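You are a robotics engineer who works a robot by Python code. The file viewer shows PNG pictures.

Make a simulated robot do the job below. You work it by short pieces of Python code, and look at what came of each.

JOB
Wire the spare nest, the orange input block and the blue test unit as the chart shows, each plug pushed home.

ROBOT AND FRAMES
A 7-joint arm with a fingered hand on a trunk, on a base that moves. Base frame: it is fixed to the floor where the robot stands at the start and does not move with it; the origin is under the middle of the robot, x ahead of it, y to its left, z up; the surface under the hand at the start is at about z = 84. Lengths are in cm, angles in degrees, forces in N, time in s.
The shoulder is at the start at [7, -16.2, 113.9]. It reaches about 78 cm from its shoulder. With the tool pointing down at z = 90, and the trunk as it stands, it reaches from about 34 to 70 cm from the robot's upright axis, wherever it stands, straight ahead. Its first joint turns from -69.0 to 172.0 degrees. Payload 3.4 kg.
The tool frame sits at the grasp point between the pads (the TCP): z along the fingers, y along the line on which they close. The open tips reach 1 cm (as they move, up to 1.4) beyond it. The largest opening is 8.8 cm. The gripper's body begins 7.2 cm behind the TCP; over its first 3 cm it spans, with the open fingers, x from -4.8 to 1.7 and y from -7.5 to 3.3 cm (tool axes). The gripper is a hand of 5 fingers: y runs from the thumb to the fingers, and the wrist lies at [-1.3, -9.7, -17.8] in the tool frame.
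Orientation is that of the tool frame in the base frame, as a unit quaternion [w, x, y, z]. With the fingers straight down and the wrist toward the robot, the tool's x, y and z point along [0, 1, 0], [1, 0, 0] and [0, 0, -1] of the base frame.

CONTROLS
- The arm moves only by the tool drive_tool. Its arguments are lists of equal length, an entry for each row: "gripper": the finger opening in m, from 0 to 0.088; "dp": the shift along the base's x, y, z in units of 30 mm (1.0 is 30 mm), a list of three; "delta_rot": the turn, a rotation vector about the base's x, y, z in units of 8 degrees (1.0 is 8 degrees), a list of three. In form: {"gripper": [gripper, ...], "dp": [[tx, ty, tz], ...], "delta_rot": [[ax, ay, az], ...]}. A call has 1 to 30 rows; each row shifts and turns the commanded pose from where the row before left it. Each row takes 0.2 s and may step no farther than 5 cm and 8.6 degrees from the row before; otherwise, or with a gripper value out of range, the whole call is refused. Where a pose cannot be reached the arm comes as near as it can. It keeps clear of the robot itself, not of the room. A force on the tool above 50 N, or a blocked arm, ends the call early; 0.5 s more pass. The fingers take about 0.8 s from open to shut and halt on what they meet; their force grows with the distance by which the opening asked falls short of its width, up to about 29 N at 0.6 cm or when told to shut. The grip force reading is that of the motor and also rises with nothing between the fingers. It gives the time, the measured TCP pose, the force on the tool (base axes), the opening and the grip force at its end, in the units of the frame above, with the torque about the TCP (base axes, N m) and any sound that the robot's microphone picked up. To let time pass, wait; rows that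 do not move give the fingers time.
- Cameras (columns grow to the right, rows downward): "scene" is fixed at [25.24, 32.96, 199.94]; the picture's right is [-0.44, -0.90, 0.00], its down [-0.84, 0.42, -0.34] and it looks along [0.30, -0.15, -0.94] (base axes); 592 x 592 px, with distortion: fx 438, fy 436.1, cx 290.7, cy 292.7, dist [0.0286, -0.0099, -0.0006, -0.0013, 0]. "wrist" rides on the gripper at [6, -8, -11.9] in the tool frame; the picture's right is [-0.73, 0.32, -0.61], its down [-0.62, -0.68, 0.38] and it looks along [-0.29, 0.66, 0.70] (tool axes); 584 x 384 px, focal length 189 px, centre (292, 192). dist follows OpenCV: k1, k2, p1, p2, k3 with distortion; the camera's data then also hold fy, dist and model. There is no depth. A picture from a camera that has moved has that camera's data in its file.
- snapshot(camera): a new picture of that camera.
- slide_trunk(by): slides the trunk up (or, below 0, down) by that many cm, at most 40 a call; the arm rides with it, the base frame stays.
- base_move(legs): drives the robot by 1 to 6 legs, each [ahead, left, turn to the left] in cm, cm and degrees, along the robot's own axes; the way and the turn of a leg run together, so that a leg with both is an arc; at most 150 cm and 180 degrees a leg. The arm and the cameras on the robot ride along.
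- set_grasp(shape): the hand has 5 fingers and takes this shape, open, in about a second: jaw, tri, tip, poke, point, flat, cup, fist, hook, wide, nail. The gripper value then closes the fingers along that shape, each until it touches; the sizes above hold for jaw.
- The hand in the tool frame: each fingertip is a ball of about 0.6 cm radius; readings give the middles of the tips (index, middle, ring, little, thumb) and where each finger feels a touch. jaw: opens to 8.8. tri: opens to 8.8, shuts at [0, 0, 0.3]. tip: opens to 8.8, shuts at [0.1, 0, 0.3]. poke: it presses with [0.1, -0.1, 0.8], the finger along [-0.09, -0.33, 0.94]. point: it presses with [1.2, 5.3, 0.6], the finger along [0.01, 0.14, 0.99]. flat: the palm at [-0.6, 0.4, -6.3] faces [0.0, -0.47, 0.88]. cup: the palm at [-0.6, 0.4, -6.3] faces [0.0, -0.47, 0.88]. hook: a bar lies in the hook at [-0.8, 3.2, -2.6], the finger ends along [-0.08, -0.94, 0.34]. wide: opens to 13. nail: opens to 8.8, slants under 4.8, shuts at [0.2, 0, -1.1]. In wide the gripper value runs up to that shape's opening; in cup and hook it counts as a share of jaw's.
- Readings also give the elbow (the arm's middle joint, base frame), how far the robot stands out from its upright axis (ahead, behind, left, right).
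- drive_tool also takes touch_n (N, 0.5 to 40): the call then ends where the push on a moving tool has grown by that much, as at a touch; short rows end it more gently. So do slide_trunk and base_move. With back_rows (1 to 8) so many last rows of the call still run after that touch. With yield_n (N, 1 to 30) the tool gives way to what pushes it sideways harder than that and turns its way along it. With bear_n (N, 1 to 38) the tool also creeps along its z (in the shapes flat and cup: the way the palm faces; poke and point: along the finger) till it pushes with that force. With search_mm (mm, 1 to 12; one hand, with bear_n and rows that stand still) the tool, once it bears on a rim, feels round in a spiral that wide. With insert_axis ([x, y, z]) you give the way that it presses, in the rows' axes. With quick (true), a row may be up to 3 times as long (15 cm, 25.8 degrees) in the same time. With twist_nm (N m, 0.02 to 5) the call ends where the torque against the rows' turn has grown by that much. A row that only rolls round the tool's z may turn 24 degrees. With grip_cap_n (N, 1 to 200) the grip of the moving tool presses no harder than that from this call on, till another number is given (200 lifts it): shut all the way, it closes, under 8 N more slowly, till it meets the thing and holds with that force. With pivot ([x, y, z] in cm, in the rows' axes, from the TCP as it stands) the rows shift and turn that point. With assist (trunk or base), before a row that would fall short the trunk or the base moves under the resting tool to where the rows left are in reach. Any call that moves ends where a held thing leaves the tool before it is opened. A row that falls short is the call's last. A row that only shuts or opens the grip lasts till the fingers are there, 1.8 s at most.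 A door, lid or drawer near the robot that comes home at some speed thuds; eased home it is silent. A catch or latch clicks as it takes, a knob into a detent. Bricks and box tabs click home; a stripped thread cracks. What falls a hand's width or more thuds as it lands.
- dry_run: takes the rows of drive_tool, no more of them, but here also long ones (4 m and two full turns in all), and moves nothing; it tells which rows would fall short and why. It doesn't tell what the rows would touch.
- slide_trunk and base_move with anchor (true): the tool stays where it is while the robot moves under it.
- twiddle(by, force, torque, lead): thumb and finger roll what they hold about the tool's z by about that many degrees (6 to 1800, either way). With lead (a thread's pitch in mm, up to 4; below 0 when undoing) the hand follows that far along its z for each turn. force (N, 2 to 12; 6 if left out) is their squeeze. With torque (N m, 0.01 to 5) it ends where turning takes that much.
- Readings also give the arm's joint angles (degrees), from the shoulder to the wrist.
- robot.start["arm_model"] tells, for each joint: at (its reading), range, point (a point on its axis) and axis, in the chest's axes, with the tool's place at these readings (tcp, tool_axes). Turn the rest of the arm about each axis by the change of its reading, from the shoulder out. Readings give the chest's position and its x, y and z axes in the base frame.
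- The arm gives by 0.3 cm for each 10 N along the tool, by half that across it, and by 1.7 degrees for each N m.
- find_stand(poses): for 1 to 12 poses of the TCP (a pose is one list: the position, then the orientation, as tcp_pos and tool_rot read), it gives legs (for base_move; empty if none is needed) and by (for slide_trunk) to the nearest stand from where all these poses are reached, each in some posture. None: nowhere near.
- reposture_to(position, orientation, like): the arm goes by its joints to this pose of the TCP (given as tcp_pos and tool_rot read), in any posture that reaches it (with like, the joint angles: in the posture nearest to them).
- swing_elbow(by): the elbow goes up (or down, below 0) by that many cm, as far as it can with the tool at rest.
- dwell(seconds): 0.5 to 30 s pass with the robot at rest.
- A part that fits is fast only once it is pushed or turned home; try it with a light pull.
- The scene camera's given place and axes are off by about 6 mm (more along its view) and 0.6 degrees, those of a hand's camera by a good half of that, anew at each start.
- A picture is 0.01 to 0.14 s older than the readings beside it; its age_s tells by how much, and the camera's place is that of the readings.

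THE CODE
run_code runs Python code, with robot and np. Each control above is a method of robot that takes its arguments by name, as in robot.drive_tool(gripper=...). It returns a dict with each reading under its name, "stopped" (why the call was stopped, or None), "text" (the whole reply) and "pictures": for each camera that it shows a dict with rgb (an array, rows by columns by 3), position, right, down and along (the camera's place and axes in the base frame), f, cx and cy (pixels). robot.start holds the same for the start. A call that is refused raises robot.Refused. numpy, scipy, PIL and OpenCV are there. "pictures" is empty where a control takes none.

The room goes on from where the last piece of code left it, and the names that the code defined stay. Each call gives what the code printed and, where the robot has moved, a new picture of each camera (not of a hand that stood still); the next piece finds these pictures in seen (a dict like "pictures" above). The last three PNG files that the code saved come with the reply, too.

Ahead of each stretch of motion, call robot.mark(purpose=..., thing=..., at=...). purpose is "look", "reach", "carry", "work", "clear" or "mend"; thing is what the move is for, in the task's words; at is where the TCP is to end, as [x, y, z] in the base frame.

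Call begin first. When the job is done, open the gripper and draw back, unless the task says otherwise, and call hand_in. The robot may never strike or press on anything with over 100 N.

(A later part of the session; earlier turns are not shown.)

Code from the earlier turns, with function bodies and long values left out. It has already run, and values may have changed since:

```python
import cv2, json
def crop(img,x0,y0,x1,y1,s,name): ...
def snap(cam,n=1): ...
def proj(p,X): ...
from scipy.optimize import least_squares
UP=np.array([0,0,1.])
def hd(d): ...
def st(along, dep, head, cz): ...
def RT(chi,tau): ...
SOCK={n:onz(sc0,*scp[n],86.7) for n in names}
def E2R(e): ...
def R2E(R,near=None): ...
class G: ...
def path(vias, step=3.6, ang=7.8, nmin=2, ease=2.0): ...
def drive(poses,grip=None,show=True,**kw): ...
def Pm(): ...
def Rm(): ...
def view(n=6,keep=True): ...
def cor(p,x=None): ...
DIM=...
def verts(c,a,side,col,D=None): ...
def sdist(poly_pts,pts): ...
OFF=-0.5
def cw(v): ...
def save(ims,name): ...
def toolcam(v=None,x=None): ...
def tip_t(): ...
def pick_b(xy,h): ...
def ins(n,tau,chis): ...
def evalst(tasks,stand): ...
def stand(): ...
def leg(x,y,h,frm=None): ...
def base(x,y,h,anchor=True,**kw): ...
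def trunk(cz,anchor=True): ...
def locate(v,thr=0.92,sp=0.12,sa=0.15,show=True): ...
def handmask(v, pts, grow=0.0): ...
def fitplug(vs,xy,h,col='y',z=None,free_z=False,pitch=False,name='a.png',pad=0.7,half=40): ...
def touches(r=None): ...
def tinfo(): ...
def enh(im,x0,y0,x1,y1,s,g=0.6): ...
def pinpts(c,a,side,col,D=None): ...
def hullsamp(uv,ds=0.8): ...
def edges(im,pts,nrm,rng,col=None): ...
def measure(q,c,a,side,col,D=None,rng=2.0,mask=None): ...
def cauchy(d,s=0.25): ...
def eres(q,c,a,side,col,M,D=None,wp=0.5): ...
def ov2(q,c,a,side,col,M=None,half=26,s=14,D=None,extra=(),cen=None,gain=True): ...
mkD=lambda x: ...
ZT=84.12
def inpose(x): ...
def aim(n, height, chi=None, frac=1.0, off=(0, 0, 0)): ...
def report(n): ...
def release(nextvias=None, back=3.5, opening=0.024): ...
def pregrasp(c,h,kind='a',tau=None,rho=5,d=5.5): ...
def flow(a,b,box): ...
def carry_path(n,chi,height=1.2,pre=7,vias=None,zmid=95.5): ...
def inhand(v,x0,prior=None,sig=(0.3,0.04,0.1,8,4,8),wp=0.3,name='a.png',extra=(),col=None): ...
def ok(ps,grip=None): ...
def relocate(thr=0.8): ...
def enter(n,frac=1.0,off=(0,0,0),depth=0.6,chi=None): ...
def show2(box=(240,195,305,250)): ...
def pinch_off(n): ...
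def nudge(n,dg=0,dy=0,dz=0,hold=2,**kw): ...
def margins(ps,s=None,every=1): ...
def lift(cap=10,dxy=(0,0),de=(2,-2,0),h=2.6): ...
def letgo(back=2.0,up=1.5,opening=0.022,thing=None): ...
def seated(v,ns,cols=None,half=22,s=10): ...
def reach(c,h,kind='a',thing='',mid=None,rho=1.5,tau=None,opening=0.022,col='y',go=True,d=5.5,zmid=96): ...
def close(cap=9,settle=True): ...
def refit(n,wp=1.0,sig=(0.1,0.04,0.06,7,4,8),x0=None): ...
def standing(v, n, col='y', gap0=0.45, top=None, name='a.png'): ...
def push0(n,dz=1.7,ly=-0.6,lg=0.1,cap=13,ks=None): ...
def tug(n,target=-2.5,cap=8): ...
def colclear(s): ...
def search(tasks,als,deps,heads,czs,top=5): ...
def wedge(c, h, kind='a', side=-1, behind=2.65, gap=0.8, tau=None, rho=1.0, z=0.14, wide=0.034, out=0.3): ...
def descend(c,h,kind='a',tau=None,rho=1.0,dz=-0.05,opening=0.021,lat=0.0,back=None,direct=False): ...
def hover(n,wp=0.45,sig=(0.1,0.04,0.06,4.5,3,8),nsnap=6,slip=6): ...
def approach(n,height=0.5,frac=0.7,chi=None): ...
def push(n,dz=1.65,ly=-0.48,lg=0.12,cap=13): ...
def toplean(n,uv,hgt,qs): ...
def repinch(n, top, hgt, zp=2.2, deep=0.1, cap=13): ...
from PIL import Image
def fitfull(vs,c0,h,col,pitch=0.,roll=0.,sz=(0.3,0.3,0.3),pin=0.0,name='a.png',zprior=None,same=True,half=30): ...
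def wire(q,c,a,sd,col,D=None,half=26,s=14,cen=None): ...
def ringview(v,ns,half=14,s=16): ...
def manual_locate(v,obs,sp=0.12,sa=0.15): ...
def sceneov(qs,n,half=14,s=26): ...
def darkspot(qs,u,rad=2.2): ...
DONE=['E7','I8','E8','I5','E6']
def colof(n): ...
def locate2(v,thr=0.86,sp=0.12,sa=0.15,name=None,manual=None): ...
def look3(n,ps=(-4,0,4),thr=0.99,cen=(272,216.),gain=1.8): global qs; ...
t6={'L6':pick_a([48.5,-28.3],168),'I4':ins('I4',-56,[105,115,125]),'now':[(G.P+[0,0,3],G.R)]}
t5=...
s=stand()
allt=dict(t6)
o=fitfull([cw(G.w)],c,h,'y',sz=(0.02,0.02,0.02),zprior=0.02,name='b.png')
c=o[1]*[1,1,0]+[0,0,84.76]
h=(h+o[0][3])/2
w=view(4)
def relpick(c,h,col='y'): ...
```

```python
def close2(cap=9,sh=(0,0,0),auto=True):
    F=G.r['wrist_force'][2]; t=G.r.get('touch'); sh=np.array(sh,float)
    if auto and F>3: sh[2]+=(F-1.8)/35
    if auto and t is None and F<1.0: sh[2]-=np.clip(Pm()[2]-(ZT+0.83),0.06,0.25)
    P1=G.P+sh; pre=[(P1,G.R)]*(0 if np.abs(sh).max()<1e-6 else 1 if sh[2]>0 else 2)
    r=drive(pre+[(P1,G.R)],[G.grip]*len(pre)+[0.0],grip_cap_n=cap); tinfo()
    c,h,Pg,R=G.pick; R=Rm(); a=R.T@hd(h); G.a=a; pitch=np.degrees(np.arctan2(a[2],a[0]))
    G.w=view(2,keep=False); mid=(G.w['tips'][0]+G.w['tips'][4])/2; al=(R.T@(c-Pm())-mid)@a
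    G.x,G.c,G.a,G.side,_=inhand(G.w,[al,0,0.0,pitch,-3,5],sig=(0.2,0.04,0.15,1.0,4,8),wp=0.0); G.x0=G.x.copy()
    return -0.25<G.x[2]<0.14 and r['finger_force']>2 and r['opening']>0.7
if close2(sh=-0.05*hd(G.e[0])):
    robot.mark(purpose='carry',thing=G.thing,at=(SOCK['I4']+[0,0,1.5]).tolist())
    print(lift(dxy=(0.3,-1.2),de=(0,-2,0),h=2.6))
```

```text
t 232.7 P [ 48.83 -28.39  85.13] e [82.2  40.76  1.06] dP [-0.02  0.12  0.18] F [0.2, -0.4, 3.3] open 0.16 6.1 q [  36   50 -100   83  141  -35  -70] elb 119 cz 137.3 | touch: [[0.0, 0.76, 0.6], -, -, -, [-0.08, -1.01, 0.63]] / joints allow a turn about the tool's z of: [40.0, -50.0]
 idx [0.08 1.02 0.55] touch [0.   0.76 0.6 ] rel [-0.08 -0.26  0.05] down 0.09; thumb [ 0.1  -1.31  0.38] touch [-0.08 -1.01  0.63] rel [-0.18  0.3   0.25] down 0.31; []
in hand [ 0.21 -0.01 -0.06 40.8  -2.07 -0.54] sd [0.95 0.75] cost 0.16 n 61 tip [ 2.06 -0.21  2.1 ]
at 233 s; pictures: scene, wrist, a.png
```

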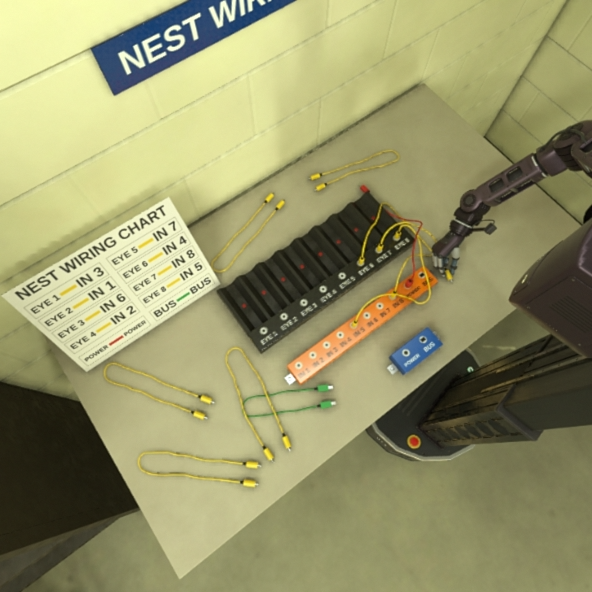

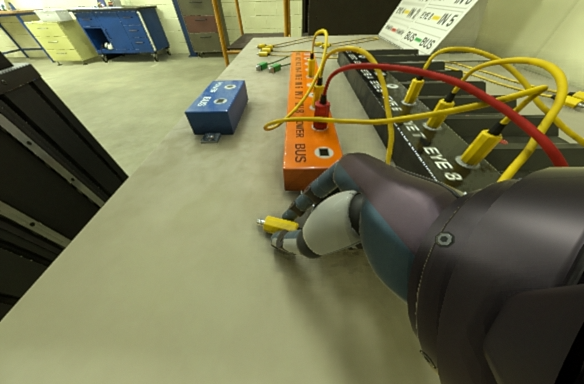

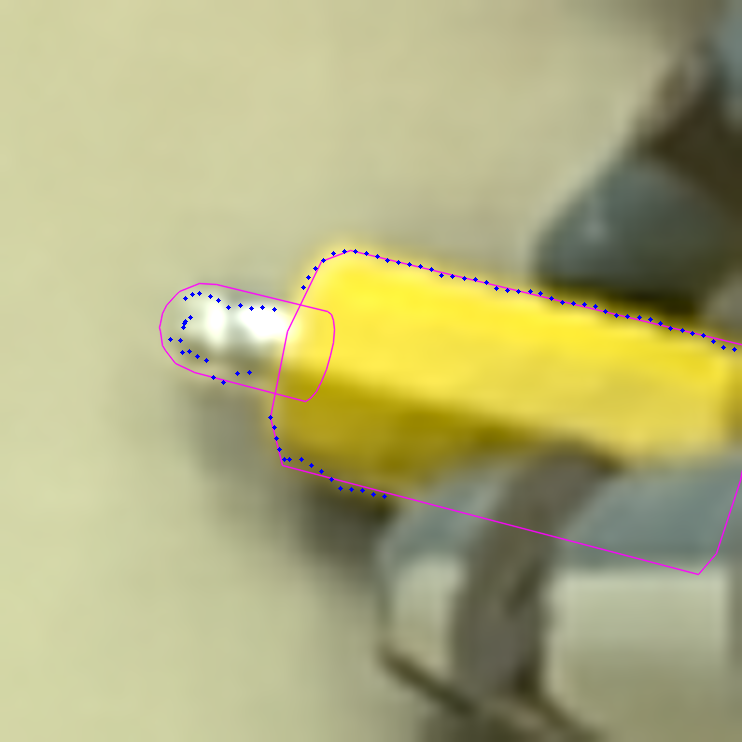

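```python
robot.mark(purpose='carry',thing=G.thing,at=(SOCK['I4']+[0,0,1.5]).tolist())
print(lift(dxy=(0.3,-1.0),de=(0,-2,0),h=2.2))
```

```text
t 234.2 P [ 49.03 -29.29  87.22] e [82.19 39.27  0.96] dP [-0.12  0.22  0.07] F [-0.1, 0.2, -0.4] open 0.81 4.1 q [  39   55 -101   90  138  -33  -67] elb 121 cz 137.3 | touch: [[0.09, 0.63, 0.44], -, -, -, [-0.08, -0.79, 0.25]] / joints allow a turn about the tool's z of: [30.0, -60.0]
 idx [0.07 0.96 0.31] touch [0.09 0.63 0.44] rel [ 0.02 -0.33  0.13] down 0.08; thumb [-0.04 -1.29  0.29] touch [-0.08 -0.79  0.25] rel [-0.04  0.5  -0.04] down 0.00; []
in hand [ 0.3  -0.   -0.03 40.5  -2.18  4.88] sd [1.71 1.22] cost 0.14 n 63 tip [ 2.05 -0.23  2.  ]
True
at 234 s; pictures: scene, wrist, a.png
```

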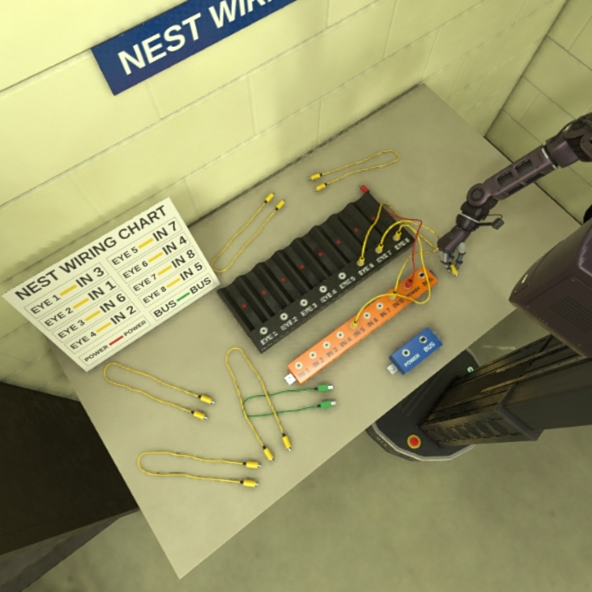

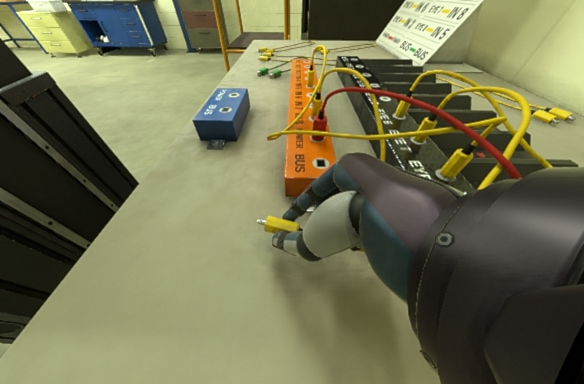

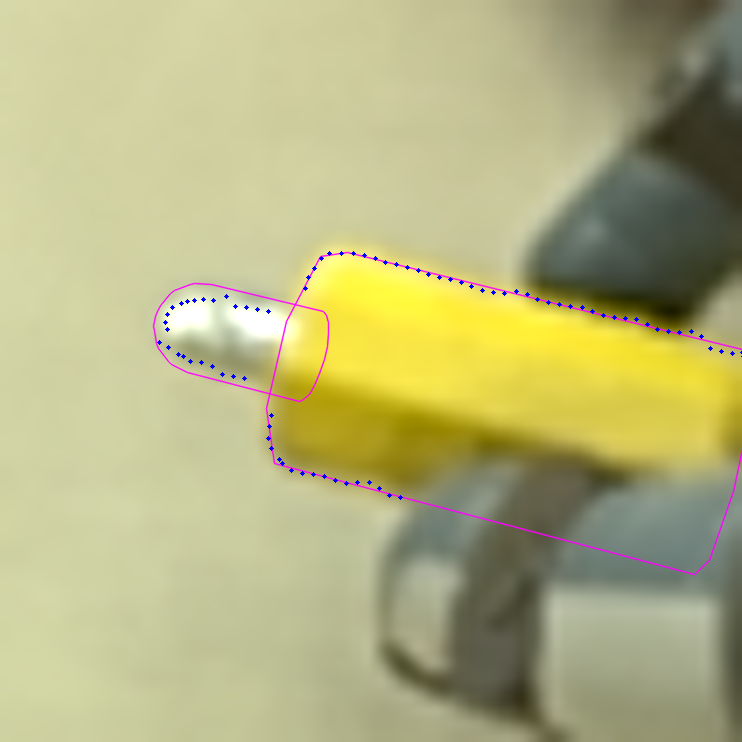

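```python
e0=G.e.copy()
ps=path([(np.array([54,-38,90.]),e0+[2,-8,0]),(np.array([66,-43,95.]),e0+[8,-30,0]),(np.array([77,-37,103.]),e0+[16,-58,0])])
print(margins(ps,every=2).round())
if ok(ps,0.0):
    r=drive(ps,0.0); tinfo()
    sc=snap('scene',6); qs=cor(sc); crop(sc['rgb'],330,130,500,320,6,'b.png')
```

```text
[40. 36. 34. 34. 37. 43. 47.]
13 rows: every row is in reach
t 238.3 P [ 76.91 -36.96 102.94] e [ 98.22 -18.97   0.91] dP [-0.09  0.04 -0.06] F [0.4, 0.5, 0.1] open 0.75 4.8 q [ 59  73 -85  94 114 -35 -85] elb 132 cz 137.31 | touch: [[-0.02, 0.68, 0.38], -, -, -, [0.01, -0.89, 0.38]] / joints allow a turn about the tool's z of: [20.0, -180.0]
 idx [0.09 1.03 0.4 ] touch [-0.02  0.68  0.38] rel [-0.11 -0.35 -0.02] down -0.06; thumb [ 0.11 -1.19  0.3 ] touch [ 0.01 -0.89  0.38] rel [-0.1   0.3   0.08] down 0.05; []
at 238 s; pictures: scene, wrist, b.png
```

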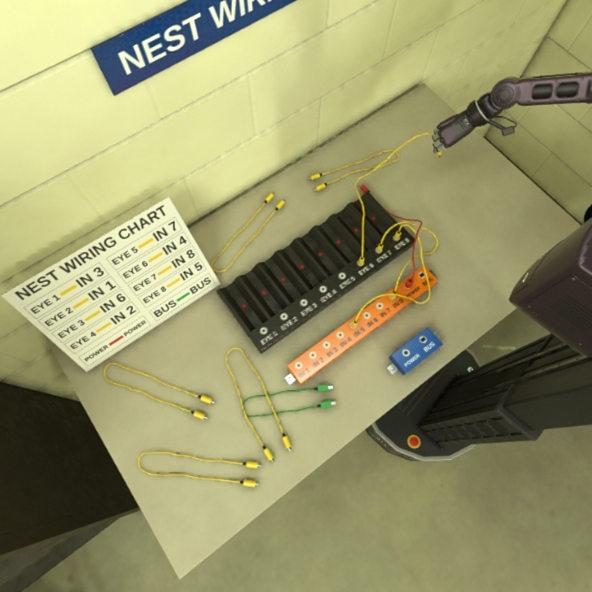

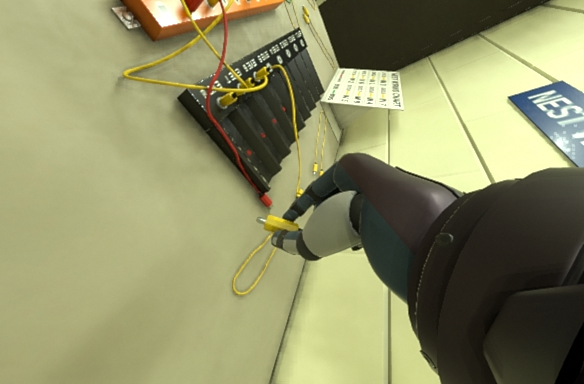

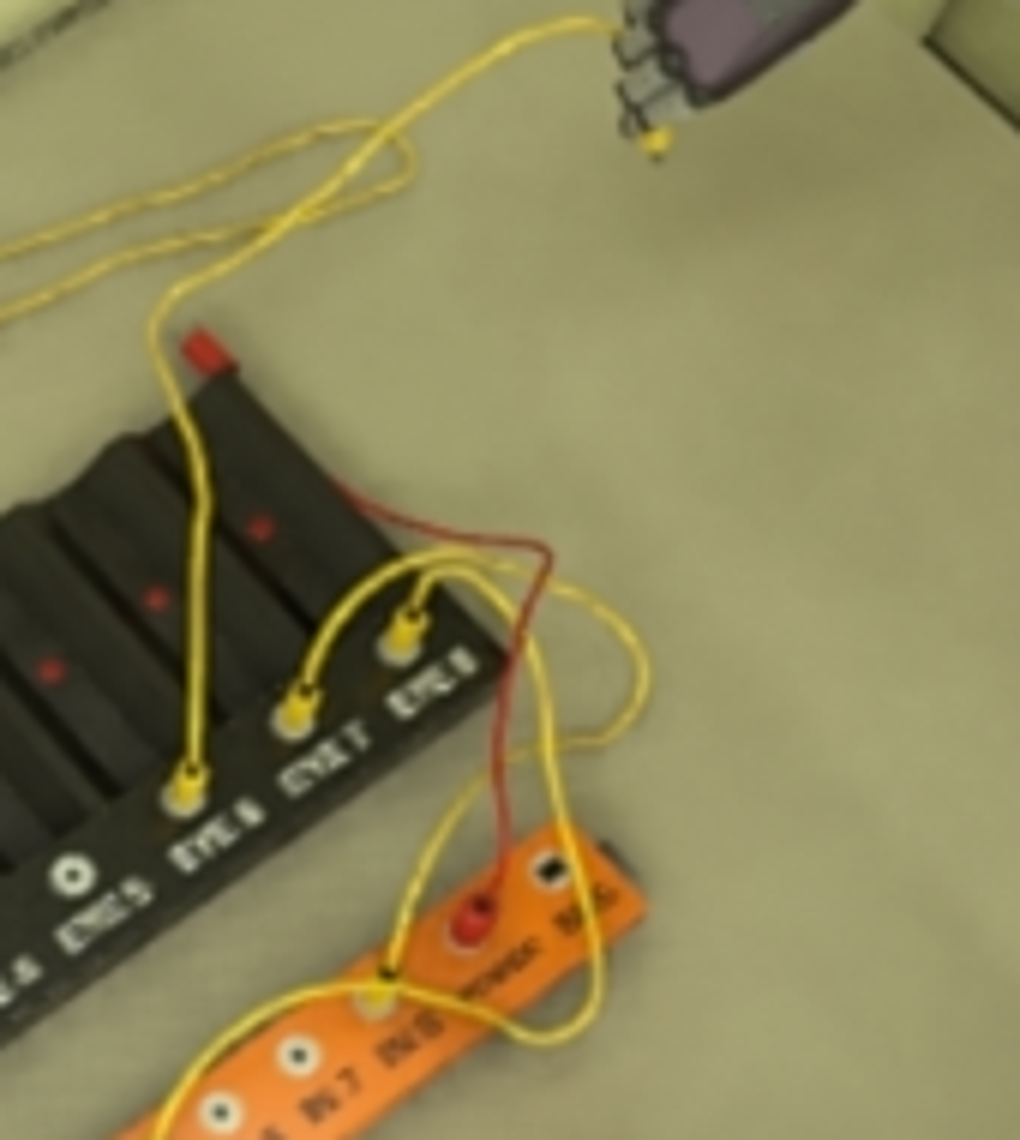

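```python
e0=G.e.copy(); ps=path([(np.array([72,-27,112.]),e0+[2,-16,0])]); print(margins(ps).round())
if ok(ps,0.0):
    r=drive(ps,0.0); s=stand(); r=base(s[0],s[1],38,anchor=False); tinfo()
    ps=carry_path('I4',118,height=1.3,pre=7,vias=lambda P0,e0,Ph,ei:[(np.array([60,4,108.]),e0+(ei-e0)*0.45),(np.array([49,9,99.]),e0+(ei-e0)*0.85)])
    print(ps[-1][0],R2E(ps[-1][1]),margins(ps,every=2).round()); ok(ps,0.0)
```

```text
[48. 41. 33. 25. 20. 18.]
6 rows: every row is in reach
t 240.2 P [ 71.82 -26.92 112.13] e [100.09 -35.01   0.42] dP [-0.18  0.08  0.13] F [-0.2, 0.2, 0.7] open 0.75 3.9 q [ 64  76 -83 126  60 -32 -31] elb 133 cz 137.3 | touch: [[-0.01, 0.59, 0.41], -, -, -, [-0.09, -0.81, 0.41]] / joints allow a turn about the tool's z of: [140.0, -170.0]
t 241.8 P [ 70.29 -12.32 111.95] e [117.27 -35.11   0.5 ] dP [0. 0. 0.] F [0.1, 0.4, -0.3] open 0.75 4.5 q [ 64  76 -83 126  60 -32 -31] elb 133 cz 137.3 | touch: [[0.03, 0.62, 0.42], -, -, -, [-0.02, -0.83, 0.38]]
stand [ 22.7 -25.2  38.1 137.3] [22.37, -25.1, 38.3] None
 idx [0.09 1.03 0.4 ] touch [0.03 0.62 0.42] rel [-0.06 -0.41  0.02] down -0.02; thumb [-0.05 -1.19  0.3 ] touch [-0.02 -0.83  0.38] rel [0.03 0.36 0.08] down 0.09; []
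[45.6   8.22 91.36] [118.   -56.5   -2.18] [18. 17. 19. 21. 22. 32. 35. 35.]
15 rows: every row is in reach
at 242 s; pictures: scene, wrist
```

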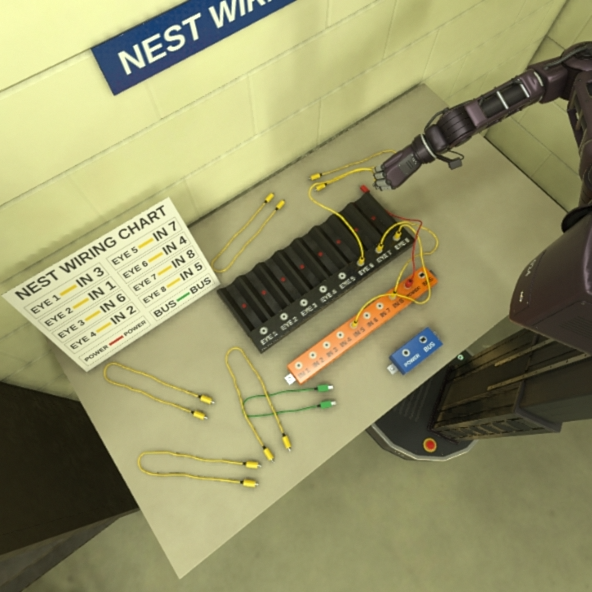

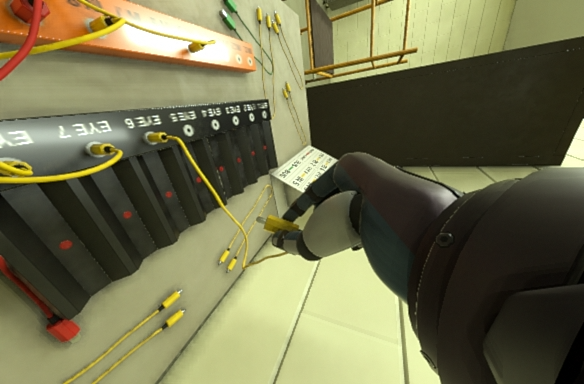

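```python
ps=carry_path('I4',108,height=1.1,pre=6,vias=lambda P0,e0,Ph,ei:[(np.array([61,5,108.]),e0+(ei-e0)*0.45),(np.array([48.5,9.5,99.]),e0+(ei-e0)*0.85)])
print(ps[-1][0],R2E(ps[-1][1]),margins(ps,every=2).round())
def hover2(n,wp=0.45,slip=6,gain=1.6,thr=0.86):
    global qs
    w=view(6); G.w=w; locate2(w,thr=thr); pr=G.x0.copy(); sg=-1 if pr[3]<90 else 1; pr[3]+=sg*slip; pr[4]+=2.5; best=None; sig=(0.1,0.04,0.06,6,4,8)
    for dp,dy in((0,0),(sg*7,2),(-sg*5,-3)):
        x0=pr.copy(); x0[3]+=dp; x0[4]+=dy
        o=inhand(w,x0,prior=pr,sig=sig,wp=wp,name=None)
        if best is None or G.cost<best[0]: best=(G.cost,o)
    G.x,G.c,G.a,G.side,im=best[1]; qs=cor(snap('scene',6)); showfit(n,gain); G.bias=G.Pt-Pm(); return report(n)
def showfit(n,gain=1.6):
    w=G.w; qt=toolcam(w); D=DIM[G.col]; q3=dict(qt); q3['rgb']=np.clip(np.asarray(qt['rgb'],float)*gain,0,255)
    cen=np.round((proj(qt,G.c)+proj(cw(w),SOCK[n]))/2); im=wire(q3,G.c,G.a,G.side,G.col,half=28,s=13,cen=cen); t=np.linspace(0,2*np.pi,40)
    cv2.polylines(im,[np.round((proj(cw(w),SOCK[n]+0.92*np.c_[np.cos(t),np.sin(t),0*t])-cen+28)*13).astype(np.int32)],True,(0,200,0),1)
    top=G.Pt+G.Rt@(G.c-G.a*(D['L']/2+0.35)); u=proj(qs,top); ds=darkspot(qs,u,2.5); print('top seen-model px',None if ds is None else ds-u)
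    save([im,sceneov(qs,n)],'a.png')
if ok(ps,0.0):
    r=drive(ps,0.0); tinfo()
    if r['finger_force']>2 and r['opening']>0.4: hover2('I4')
```

```text
[45.61  8.27 91.16] [108.   -55.5   -2.18] [18. 19. 21. 24. 19. 24. 29. 29.]
15 rows: every row is in reach
t 247.1 P [45.65  8.32 91.34] e [108.11 -55.23  -2.11] dP [0.04 0.05 0.18] F [0.8, 0.5, 0.5] open 0.72 4.8 q [ 26   9 -94  89 -40 -64  24] elb 110 cz 137.2 | touch: [[0.06, 0.61, 0.44], -, -, -, [-0.05, -0.83, 0.38]] / joints allow a turn about the tool's z of: [50.0, -110.0]
 idx [0.05 0.9  0.31] touch [0.06 0.61 0.44] rel [ 0.01 -0.29  0.13] down 0.09; thumb [-0.05 -1.19  0.3 ] touch [-0.05 -0.83  0.38] rel [0.   0.36 0.08] down 0.03; []
located by ['E4', 'I2', 'I3', 'I4', 'I6'] ['I5'] dx [-0.03  0.07 -0.04  0.23  0.08  0.04] true-cmd [ 0.03 -0.06  0.1 ] true-read [-0.01 -0.11 -0.08]
in hand [ 0.35 -0.06  0.05 29.84  0.05 13.45] sd [1.72 1.09] cost 0.36 n 64 tip [ 2.32 -0.16  1.69]
in hand [ 0.35 -0.05  0.05 29.77  0.21 11.91] sd [1.81 1.19] cost 0.36 n 64 tip [ 2.32 -0.15  1.69]
in hand [ 0.35 -0.05  0.05 29.86  0.05 13.33] sd [1.72 1.09] cost 0.36 n 64 tip [ 2.32 -0.16  1.69]
top seen-model px [-1.03 -0.47]
tip-socket [-0.17 -0.04  1.17] lean [-5.46  0.72] camera z 92.8
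at 247 s; pictures: scene, wrist, a.png
```

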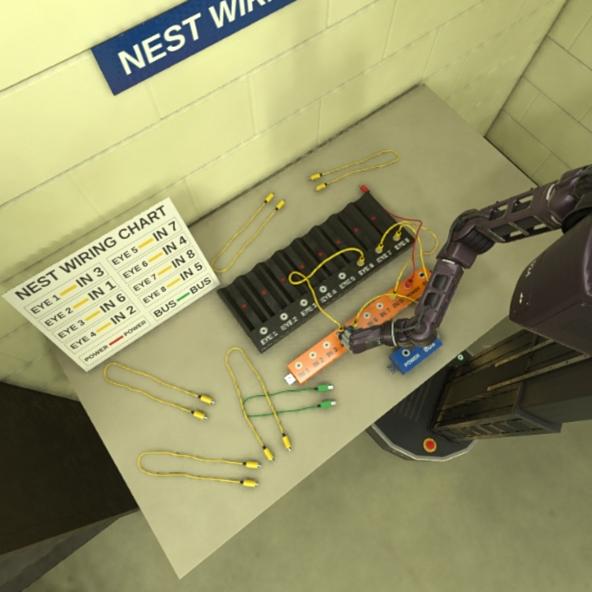

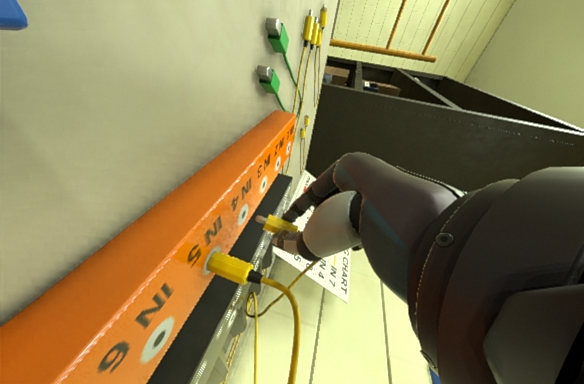

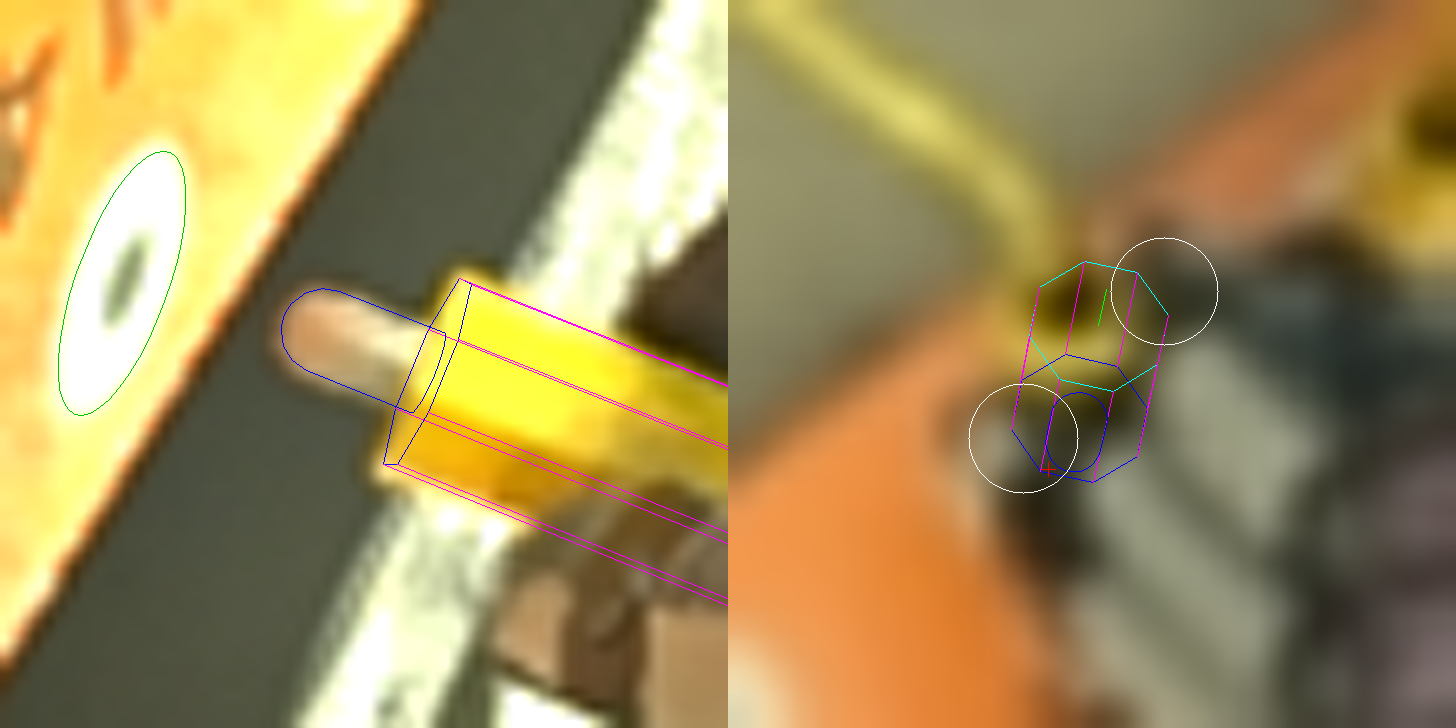

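```python
def cands(n,dps=(0,-5,-10),gain=1.0,wp=0.45,half=15,s=16):
    w=G.w; qt=toolcam(w); ims=[]; im2=[]; G.cands=[]; D=DIM[G.col]; keep=(G.c,G.a,G.side)
    for dp in dps:
        pr=G.x.copy(); pr[3]+=dp; pr[1:3]=G.x0[1:3]; o=inhand(w,pr,prior=pr,sig=(0.15,0.04,0.08,0.3,8,10),wp=wp,name=None); x,c,a,sd,im=o; G.cands.append(o[:4])
        t=G.Pt+G.Rt@(c+a*(D['L']/2+D['pin'])); top=G.Pt+G.Rt@(c-a*(D['L']/2+0.35)); u=proj(qs,top); ds=darkspot(qs,u,3)
        print('   tip',t-SOCK[n],'lean',np.degrees((G.Rt@a)[:2]),'top',None if ds is None else ds-u)
        q3=dict(qt); q3['rgb']=np.clip(np.asarray(qt['rgb'],float)*gain,0,255); ims.append(wire(q3,c,a,sd,G.col,half=half,s=s,cen=np.round(proj(qt,keep[0]+keep[1]*D['L']/2))))
        G.c,G.a,G.side=c,a,sd; im2.append(sceneov(qs,n,half=half//2+1,s=s*half//(half//2+1))[:2*half*s,:2*half*s])
    G.c,G.a,G.side=keep; H=min(i.shape[1] for i in im2)
    Image.fromarray(np.vstack([np.hstack([i[:,:H] for i in ims]),np.hstack(im2)])).save('a.png')
cands('I4')
```

```text
in hand [ 0.36 -0.04  0.1  29.82 -0.   18.16] sd [0.3  0.52] cost 0.33 n 65 tip [ 2.31 -0.15  1.74]
   tip [-0.13 -0.02  1.15] lean [-5.46  0.66] top [-0.84 -0.39]
in hand [ 0.37 -0.05  0.1  24.84 -2.27 18.22] sd [0.3  0.49] cost 0.34 n 64 tip [ 2.43 -0.26  1.54]
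   tip [-0.31 -0.2   1.16] lean [-9.42 -3.06] top [-0.38 -0.24]
in hand [ 0.38 -0.04  0.11 19.86 -5.14 18.09] sd [0.3  0.49] cost 0.35 n 64 tip [ 2.52 -0.39  1.33]
   tip [-0.48 -0.39  1.2 ] lean [-13.08  -7.34] top [ 0.16 -0.17]
at 247 s; pictures: a.png
```

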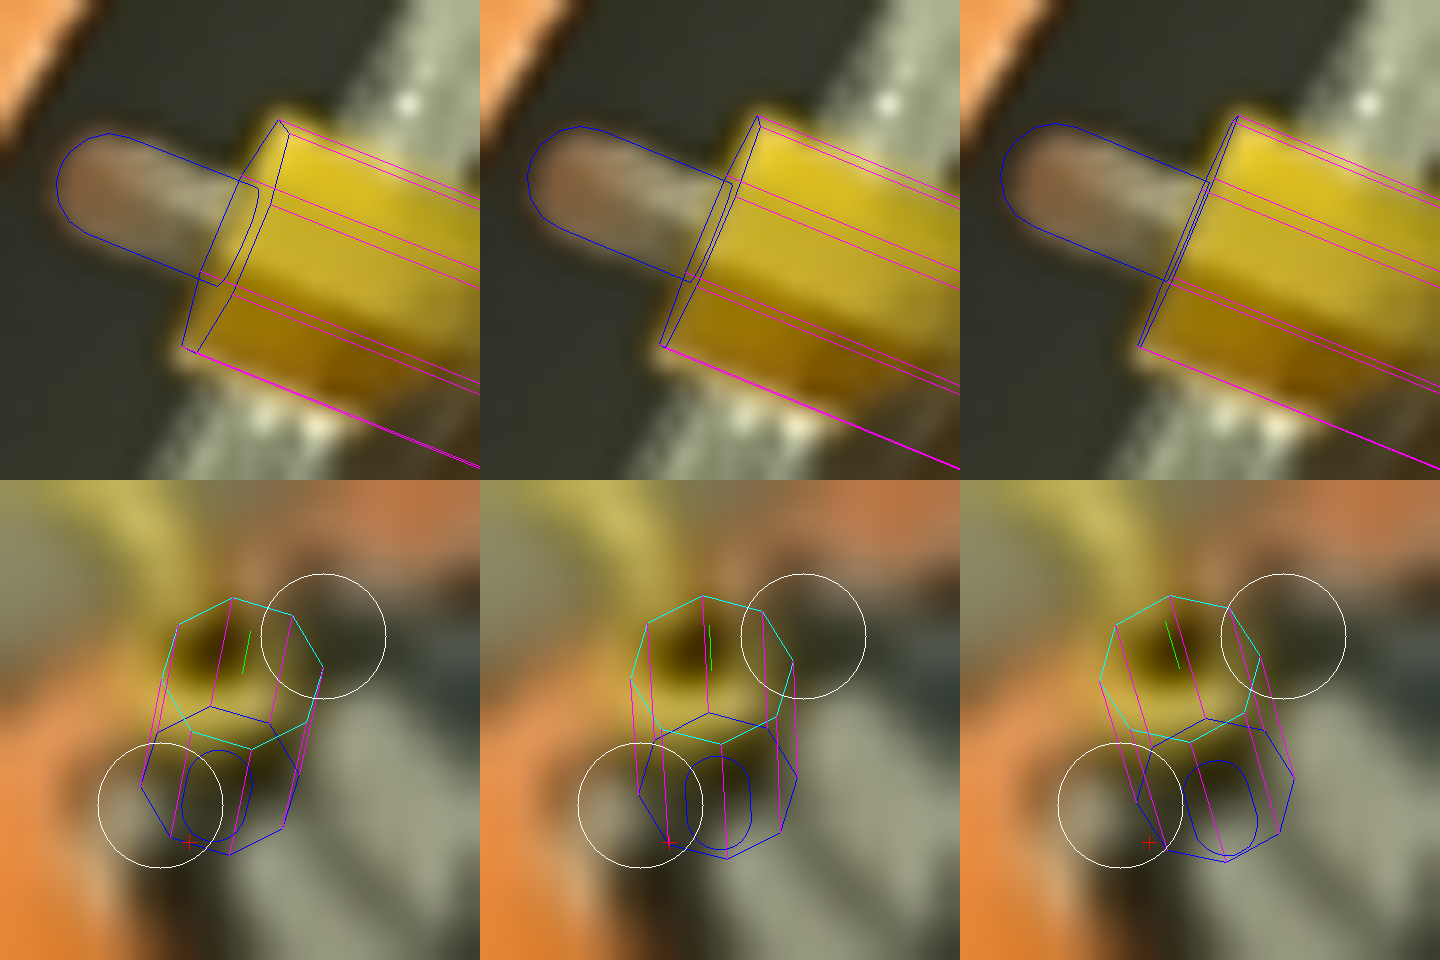

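```python
def jointfit(n,wp=0.45,slip=12,stop=0.4,uv=None,show=True,sp=7):
    w=G.w; q=toolcam(w); D=DIM[G.col]; col=G.col; tips=w['tips']; G.mid=(tips[0]+tips[4])/2+[0,0.04,0]
    mask=lambda p:handmask(w,p,0.10)&~((p[:,1]<proj(q,G.mid)[1]-1)&(p[:,0]<299)&G.topfree)
    pr=G.x0.copy(); sg=-1 if pr[3]<90 else 1; pr[3]+=sg*slip; sig=np.array((0.1,0.04,0.06,sp,5,8)); x=G.x.copy()
    tp=lambda x:(lambda c,a,s:proj(qs,G.Pt+G.Rt@(c-a*(D['L']/2+0.35))))(*inpose(x))
    ds=darkspot(qs,tp(x),2.6) if uv is None else (None if uv is False else np.array(uv)); x=np.r_[x,0,0]
    for rng in(2.2,1.5,1.1,1.1):
        M=measure(q,*inpose(x[:6]),col,None,rng,mask); s=0.25 if rng<2 else 0.8
        def f(x):
            c,a,side=inpose(x[:6]); o=[0.6*M[1]*cauchy(sdist(proj(q,verts(c,a,side,col))+OFF,M[0]),s)/0.3,(x[:6]-pr)/sig,x[6:]/stop]
            if len(M[2]): o.append(0.6*wp*M[3]*cauchy(sdist(proj(q,pinpts(c,a,side,col))+OFF,M[2]),s)/0.3)
            if ds is not None: o.append((tp(x[:6])+x[6:]-ds)/0.05)
            return np.concatenate(o)
        o=least_squares(f,x,x_scale=[1,1,1,30,30,30,1,1]); x=o.x
    G.x=x[:6]; G.c,G.a,G.side=inpose(G.x); print('joint',G.x,'spot',ds,'res',x[6:],'sd',np.sqrt(np.diag(np.linalg.inv(o.jac.T@o.jac)))[3])
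    if show: showfit(n,1.2)
    return report(n)
def enter2(n,dtau=0.,off=(0,0,0),depth=0.6):
    e1=G.e+[0,dtau,0]; R1=E2R(e1); Rn=R1@G.R.T@G.Rt; bias=G.Pt-Pm()
    P1=SOCK[n]+[0,0,0.25]+np.array(off)-Rn@tip_t()-(G.Pt-G.P)
    ps=path([(P1+[0,0,0.15],e1)],step=0.4,ang=3.5,ease=0,nmin=1)+[(P1-[0,0,z],R1) for z in np.arange(0.0,0.25+depth,0.11)]
    robot.mark(purpose='work',thing=G.thing,at=(P1-[0,0,1.3]).tolist())
    r=drive(ps,0.0,touch_n=2.0); tinfo(); G.bias=bias
    t=Pm()+bias+Rm()@tip_t()-SOCK[n]; print('tip at',t); G.tipd=t; pinch_off(n)
    global qs
    G.w=G.w2=view(5,keep=False); locate2(G.w); qs=cor(snap('scene',6)); G.bias=G.Pt-Pm(); keep=G.x0.copy(); G.x0=G.x.copy()
    jointfit(n,wp=0.0,slip=0,sp=4); G.x0=keep; return r
jointfit('I4',stop=0.3,show=False)
```

```text
joint [ 0.38 -0.04  0.08 22.3  -3.89 12.18] spot [341.31 328.56] res [-0.16 -0.31] sd 2.7660907807684265
tip-socket [-0.43 -0.31  1.17] lean [-11.25  -5.39] camera z 92.8
at 247 s; pictures: none, as the robot has not moved
```

```python
r=enter2('I4',dtau=-2.5,off=(-0.02,-0.03,0))
```

```text
t 249.9 P [45.89  8.39 89.84] e [108.06 -57.71  -2.03] dP [0. 0. 0.] F [0.0, -0.4, 0.0] open 0.73 5.1 q [ 25   7 -94  83 -45 -62  27] elb 109 cz 137.2 | touch: [[-0.02, 0.58, 0.42], -, -, -, [-0.02, -0.73, 0.34]] / joints allow a turn about the tool's z of: [50.0, -100.0] / stopped in row 11: the force on the tool changed by as much as was asked; the commanded pose now lies on the row's line, as far along as the tool got
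STOPPED: stopped in row 11: the force on the tool changed by as much as was asked; the commanded pose now lies on the row's line, as far along as the tool got
 idx [0.05 0.9  0.31] touch [-0.02  0.58  0.42] rel [-0.07 -0.32  0.11] down 0.01; thumb [-0.05 -1.19  0.3 ] touch [-0.02 -0.73  0.34] rel [0.03 0.46 0.04] down 0.03; []
tip at [-0.07 -0.21 -0.33]
pinch-socket: g 0.27 y -0.05 z 2.38 force g -0.1 y -0.4 z 0.0
located by [] ['I5'] dx [-0.    0.01  0.02 -0.   -0.   -0.  ] true-cmd [0.05 0.16 0.01] true-read [0.05 0.16 0.01]
joint [ 0.38 -0.07  0.11 20.68 -2.92  2.18] spot [339.19 329.69] res [-0.06 -0.01] sd 2.7113356095183687
top seen-model px [-0.06 -0.01]
tip-socket [-0.06  0.06 -0.24] lean [-10.69  -4.37] camera z 90.9
at 250 s; pictures: scene, wrist, a.png
```

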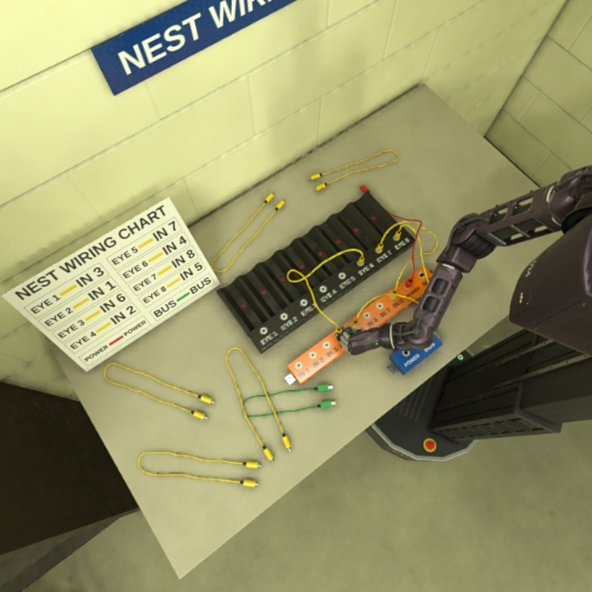

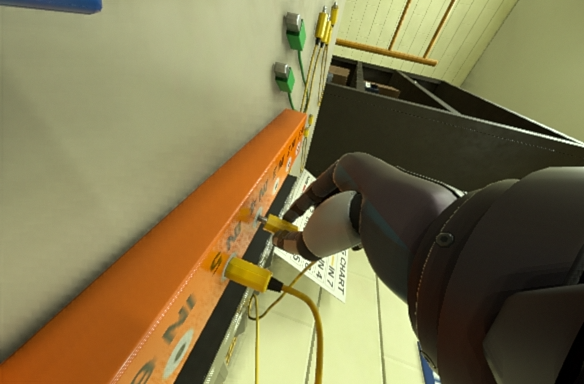

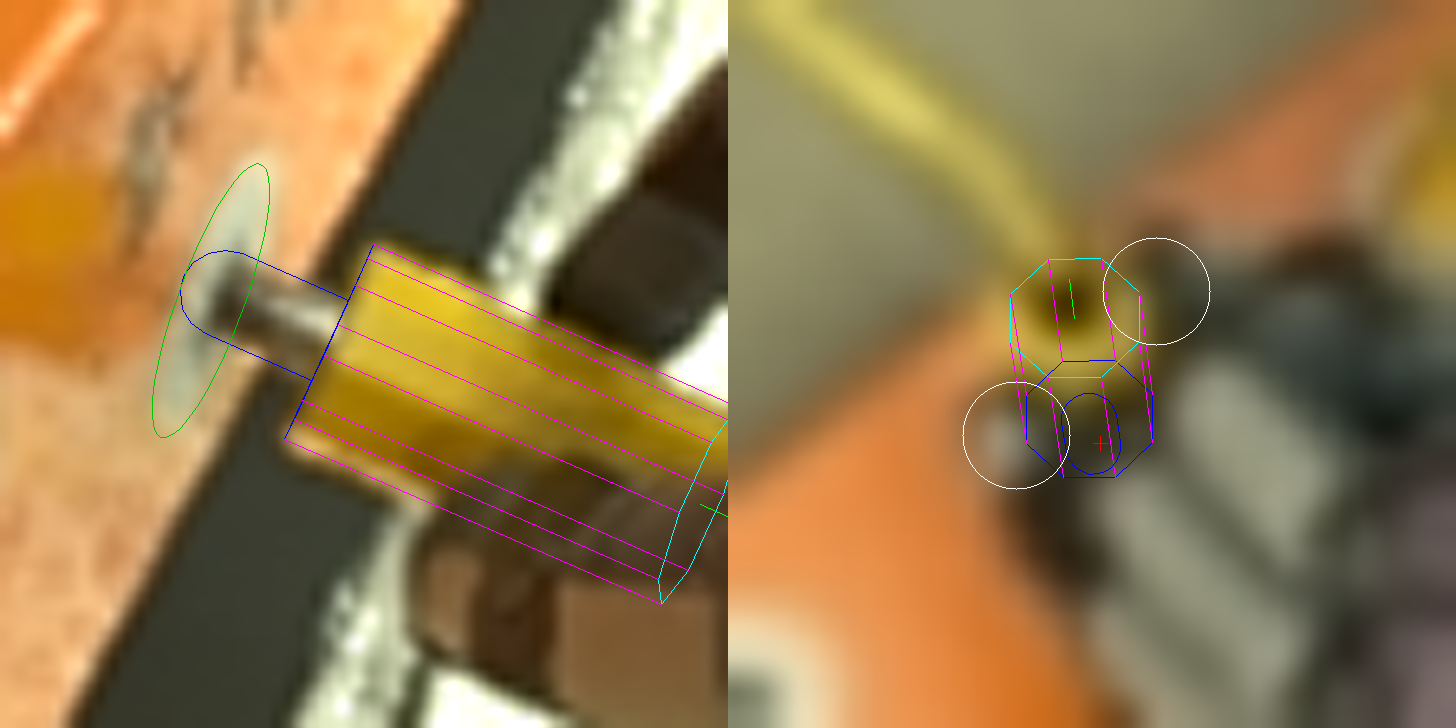

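```python
def pivot(n,down=0.42,extra=(0,0,0),look=True):
    global qs
    cp=G.Pt+G.Rt@(G.c-G.a*G.x[0])-SOCK[n]; print('axis at pinch',cp); P1=G.P.copy(); sh=-cp*[1,1,0]+np.array(extra)
    r=drive([(P1+sh*k-[0,0,z*down],G.R) for k,z in((0.05,0.25),(0.25,0.42),(0.55,0.58),(0.85,0.78),(1,1),(1,1))],0.0); tinfo()
    G.w=G.w2=view(5,keep=False); locate2(G.w); qs=cor(snap('scene',6)); G.bias=G.Pt-Pm(); pinch_off(n)
    # first guess: upright plug
    a=G.Rt.T@(-UP); keep=G.x0.copy(); G.x=G.x.copy(); G.x[3]=np.degrees(np.arctan2(a[2],a[0])); G.x[4]=np.degrees(np.arcsin(a[1])); G.x0=G.x.copy()
    jointfit(n,wp=0.0,slip=0,sp=4); G.x0=keep; return r
r=pivot('I4')
```

```text
axis at pinch [0.45 0.27 2.44]
t 251.3 P [45.42  8.23 89.6 ] e [108.11 -57.83  -2.11] dP [-0.02  0.11  0.18] F [0.2, 1.4, 4.5] open 0.78 10.4 q [ 24   7 -94  82 -46 -62  27] elb 109 cz 137.2 | touch: [[0.09, 0.56, 0.34], -, -, -, [-0.06, -0.74, 0.21]] / joints allow a turn about the tool's z of: [50.0, -100.0]
 idx [0.05 0.9  0.31] touch [0.09 0.56 0.34] rel [ 0.04 -0.34  0.03] down 0.06; thumb [ 0.12 -1.08  0.18] touch [-0.06 -0.74  0.21] rel [-0.18  0.34  0.03] down -0.15; []
located by [] ['I5'] dx [-0.    0.01  0.   -0.   -0.   -0.  ] true-cmd [0.08 0.24 0.16] true-read [ 0.09  0.13 -0.02]
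pinch-socket: g -0.15 y 0.20 z 2.16 force g 0.6 y 1.3 z 4.5
joint [ 0.3  -0.11  0.16 30.27 -2.75 -2.23] spot [341.31 331.69] res [0.   0.01] sd 2.4730913918785906
top seen-model px [0.   0.01]
tip-socket [-0.1   0.03 -0.5 ] lean [-1.82 -1.07] camera z 90.6
at 251 s; pictures: scene, wrist, a.png
```

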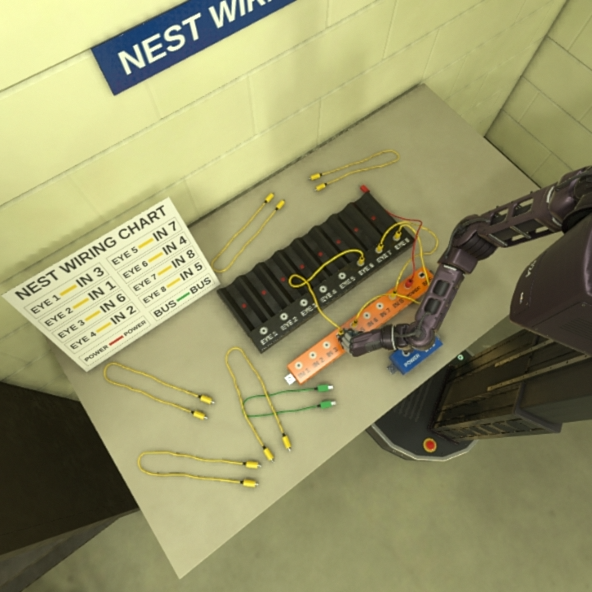

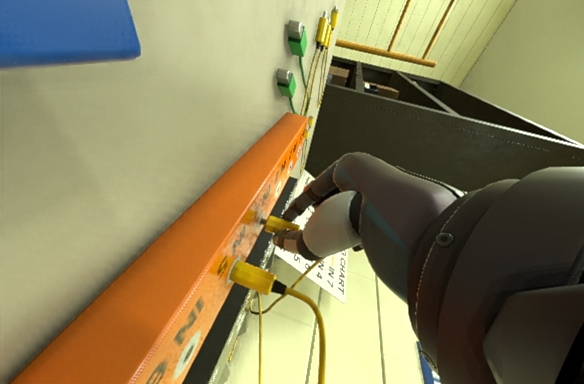

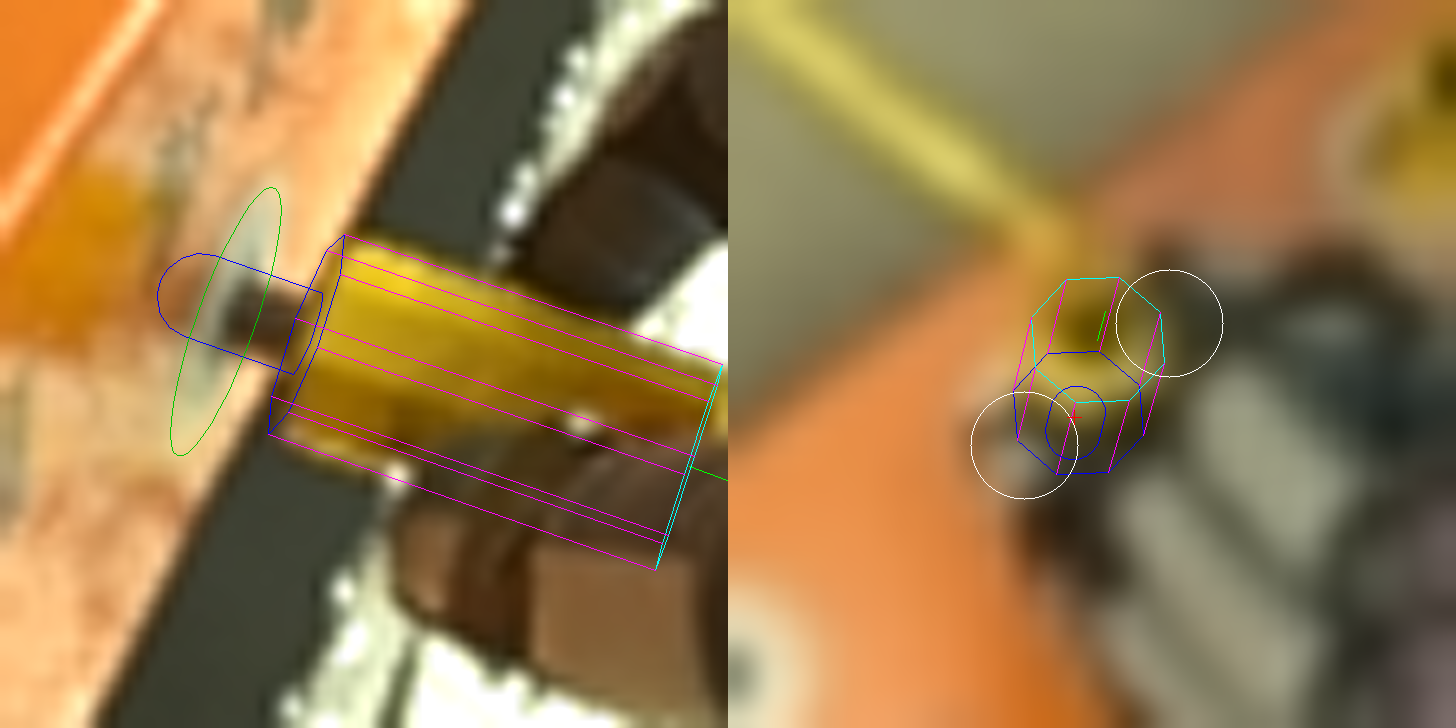

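```python
KS=[(0.05,0.2),(0.2,0.38),(0.45,0.55),(0.7,0.7),(0.88,0.85),(1,0.95),(1,1),(1,1)]
r=push0('I4',dz=1.15,ly=-0.45,lg=0.03,cap=13,ks=KS); print(G.snap); show2((235,185,305,250))
if G.snap: tug('I4',target=-4); DONE.append('I4')
```

```text
t 253.3 P [45.49  8.13 88.81] e [108.35 -57.95  -2.5 ] dP [-0.11  0.43  0.54] F [-1.0, 1.8, 11.6] open 0.81 13.0 q [ 24   7 -95  80 -48 -61  29] elb 109 cz 137.23 | touch: [[-0.01, 0.72, 0.45], -, -, -, [-0.09, -0.62, 0.27]] / joints allow a turn about the tool's z of: [40.0, -100.0] / heard: snap
 idx [-0.05  1.03  0.28] touch [-0.01  0.72  0.45] rel [ 0.04 -0.31  0.17] down 0.14; thumb [-0.13 -0.99  0.24] touch [-0.09 -0.62  0.27] rel [0.04 0.37 0.03] down 0.03; []
pinch-socket: g -0.01 y 0.19 z 1.51 force g -0.4 y 2.0 z 11.6
True
t 254.6 P [45.29  8.07 89.42] e [108.26 -57.44  -1.96] dP [-0.26  0.2   0.04] F [-3.9, 1.4, -2.1] open 0.85 4.4 q [ 24   7 -94  83 -46 -62  27] elb 109 cz 137.26 | mean force: [-5.05, 0.43, -2.38] / touch: [[-0.11, 0.43, 0.59], -, -, -, [-0.01, -0.5, 0.66]] / joints allow a turn about the tool's z of: [50.0, -100.0]
pinch-socket: g -0.46 y 0.12 z 1.87 force g -4.7 y 2.0 z -2.4
at 255 s; pictures: scene, wrist, b.png
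```

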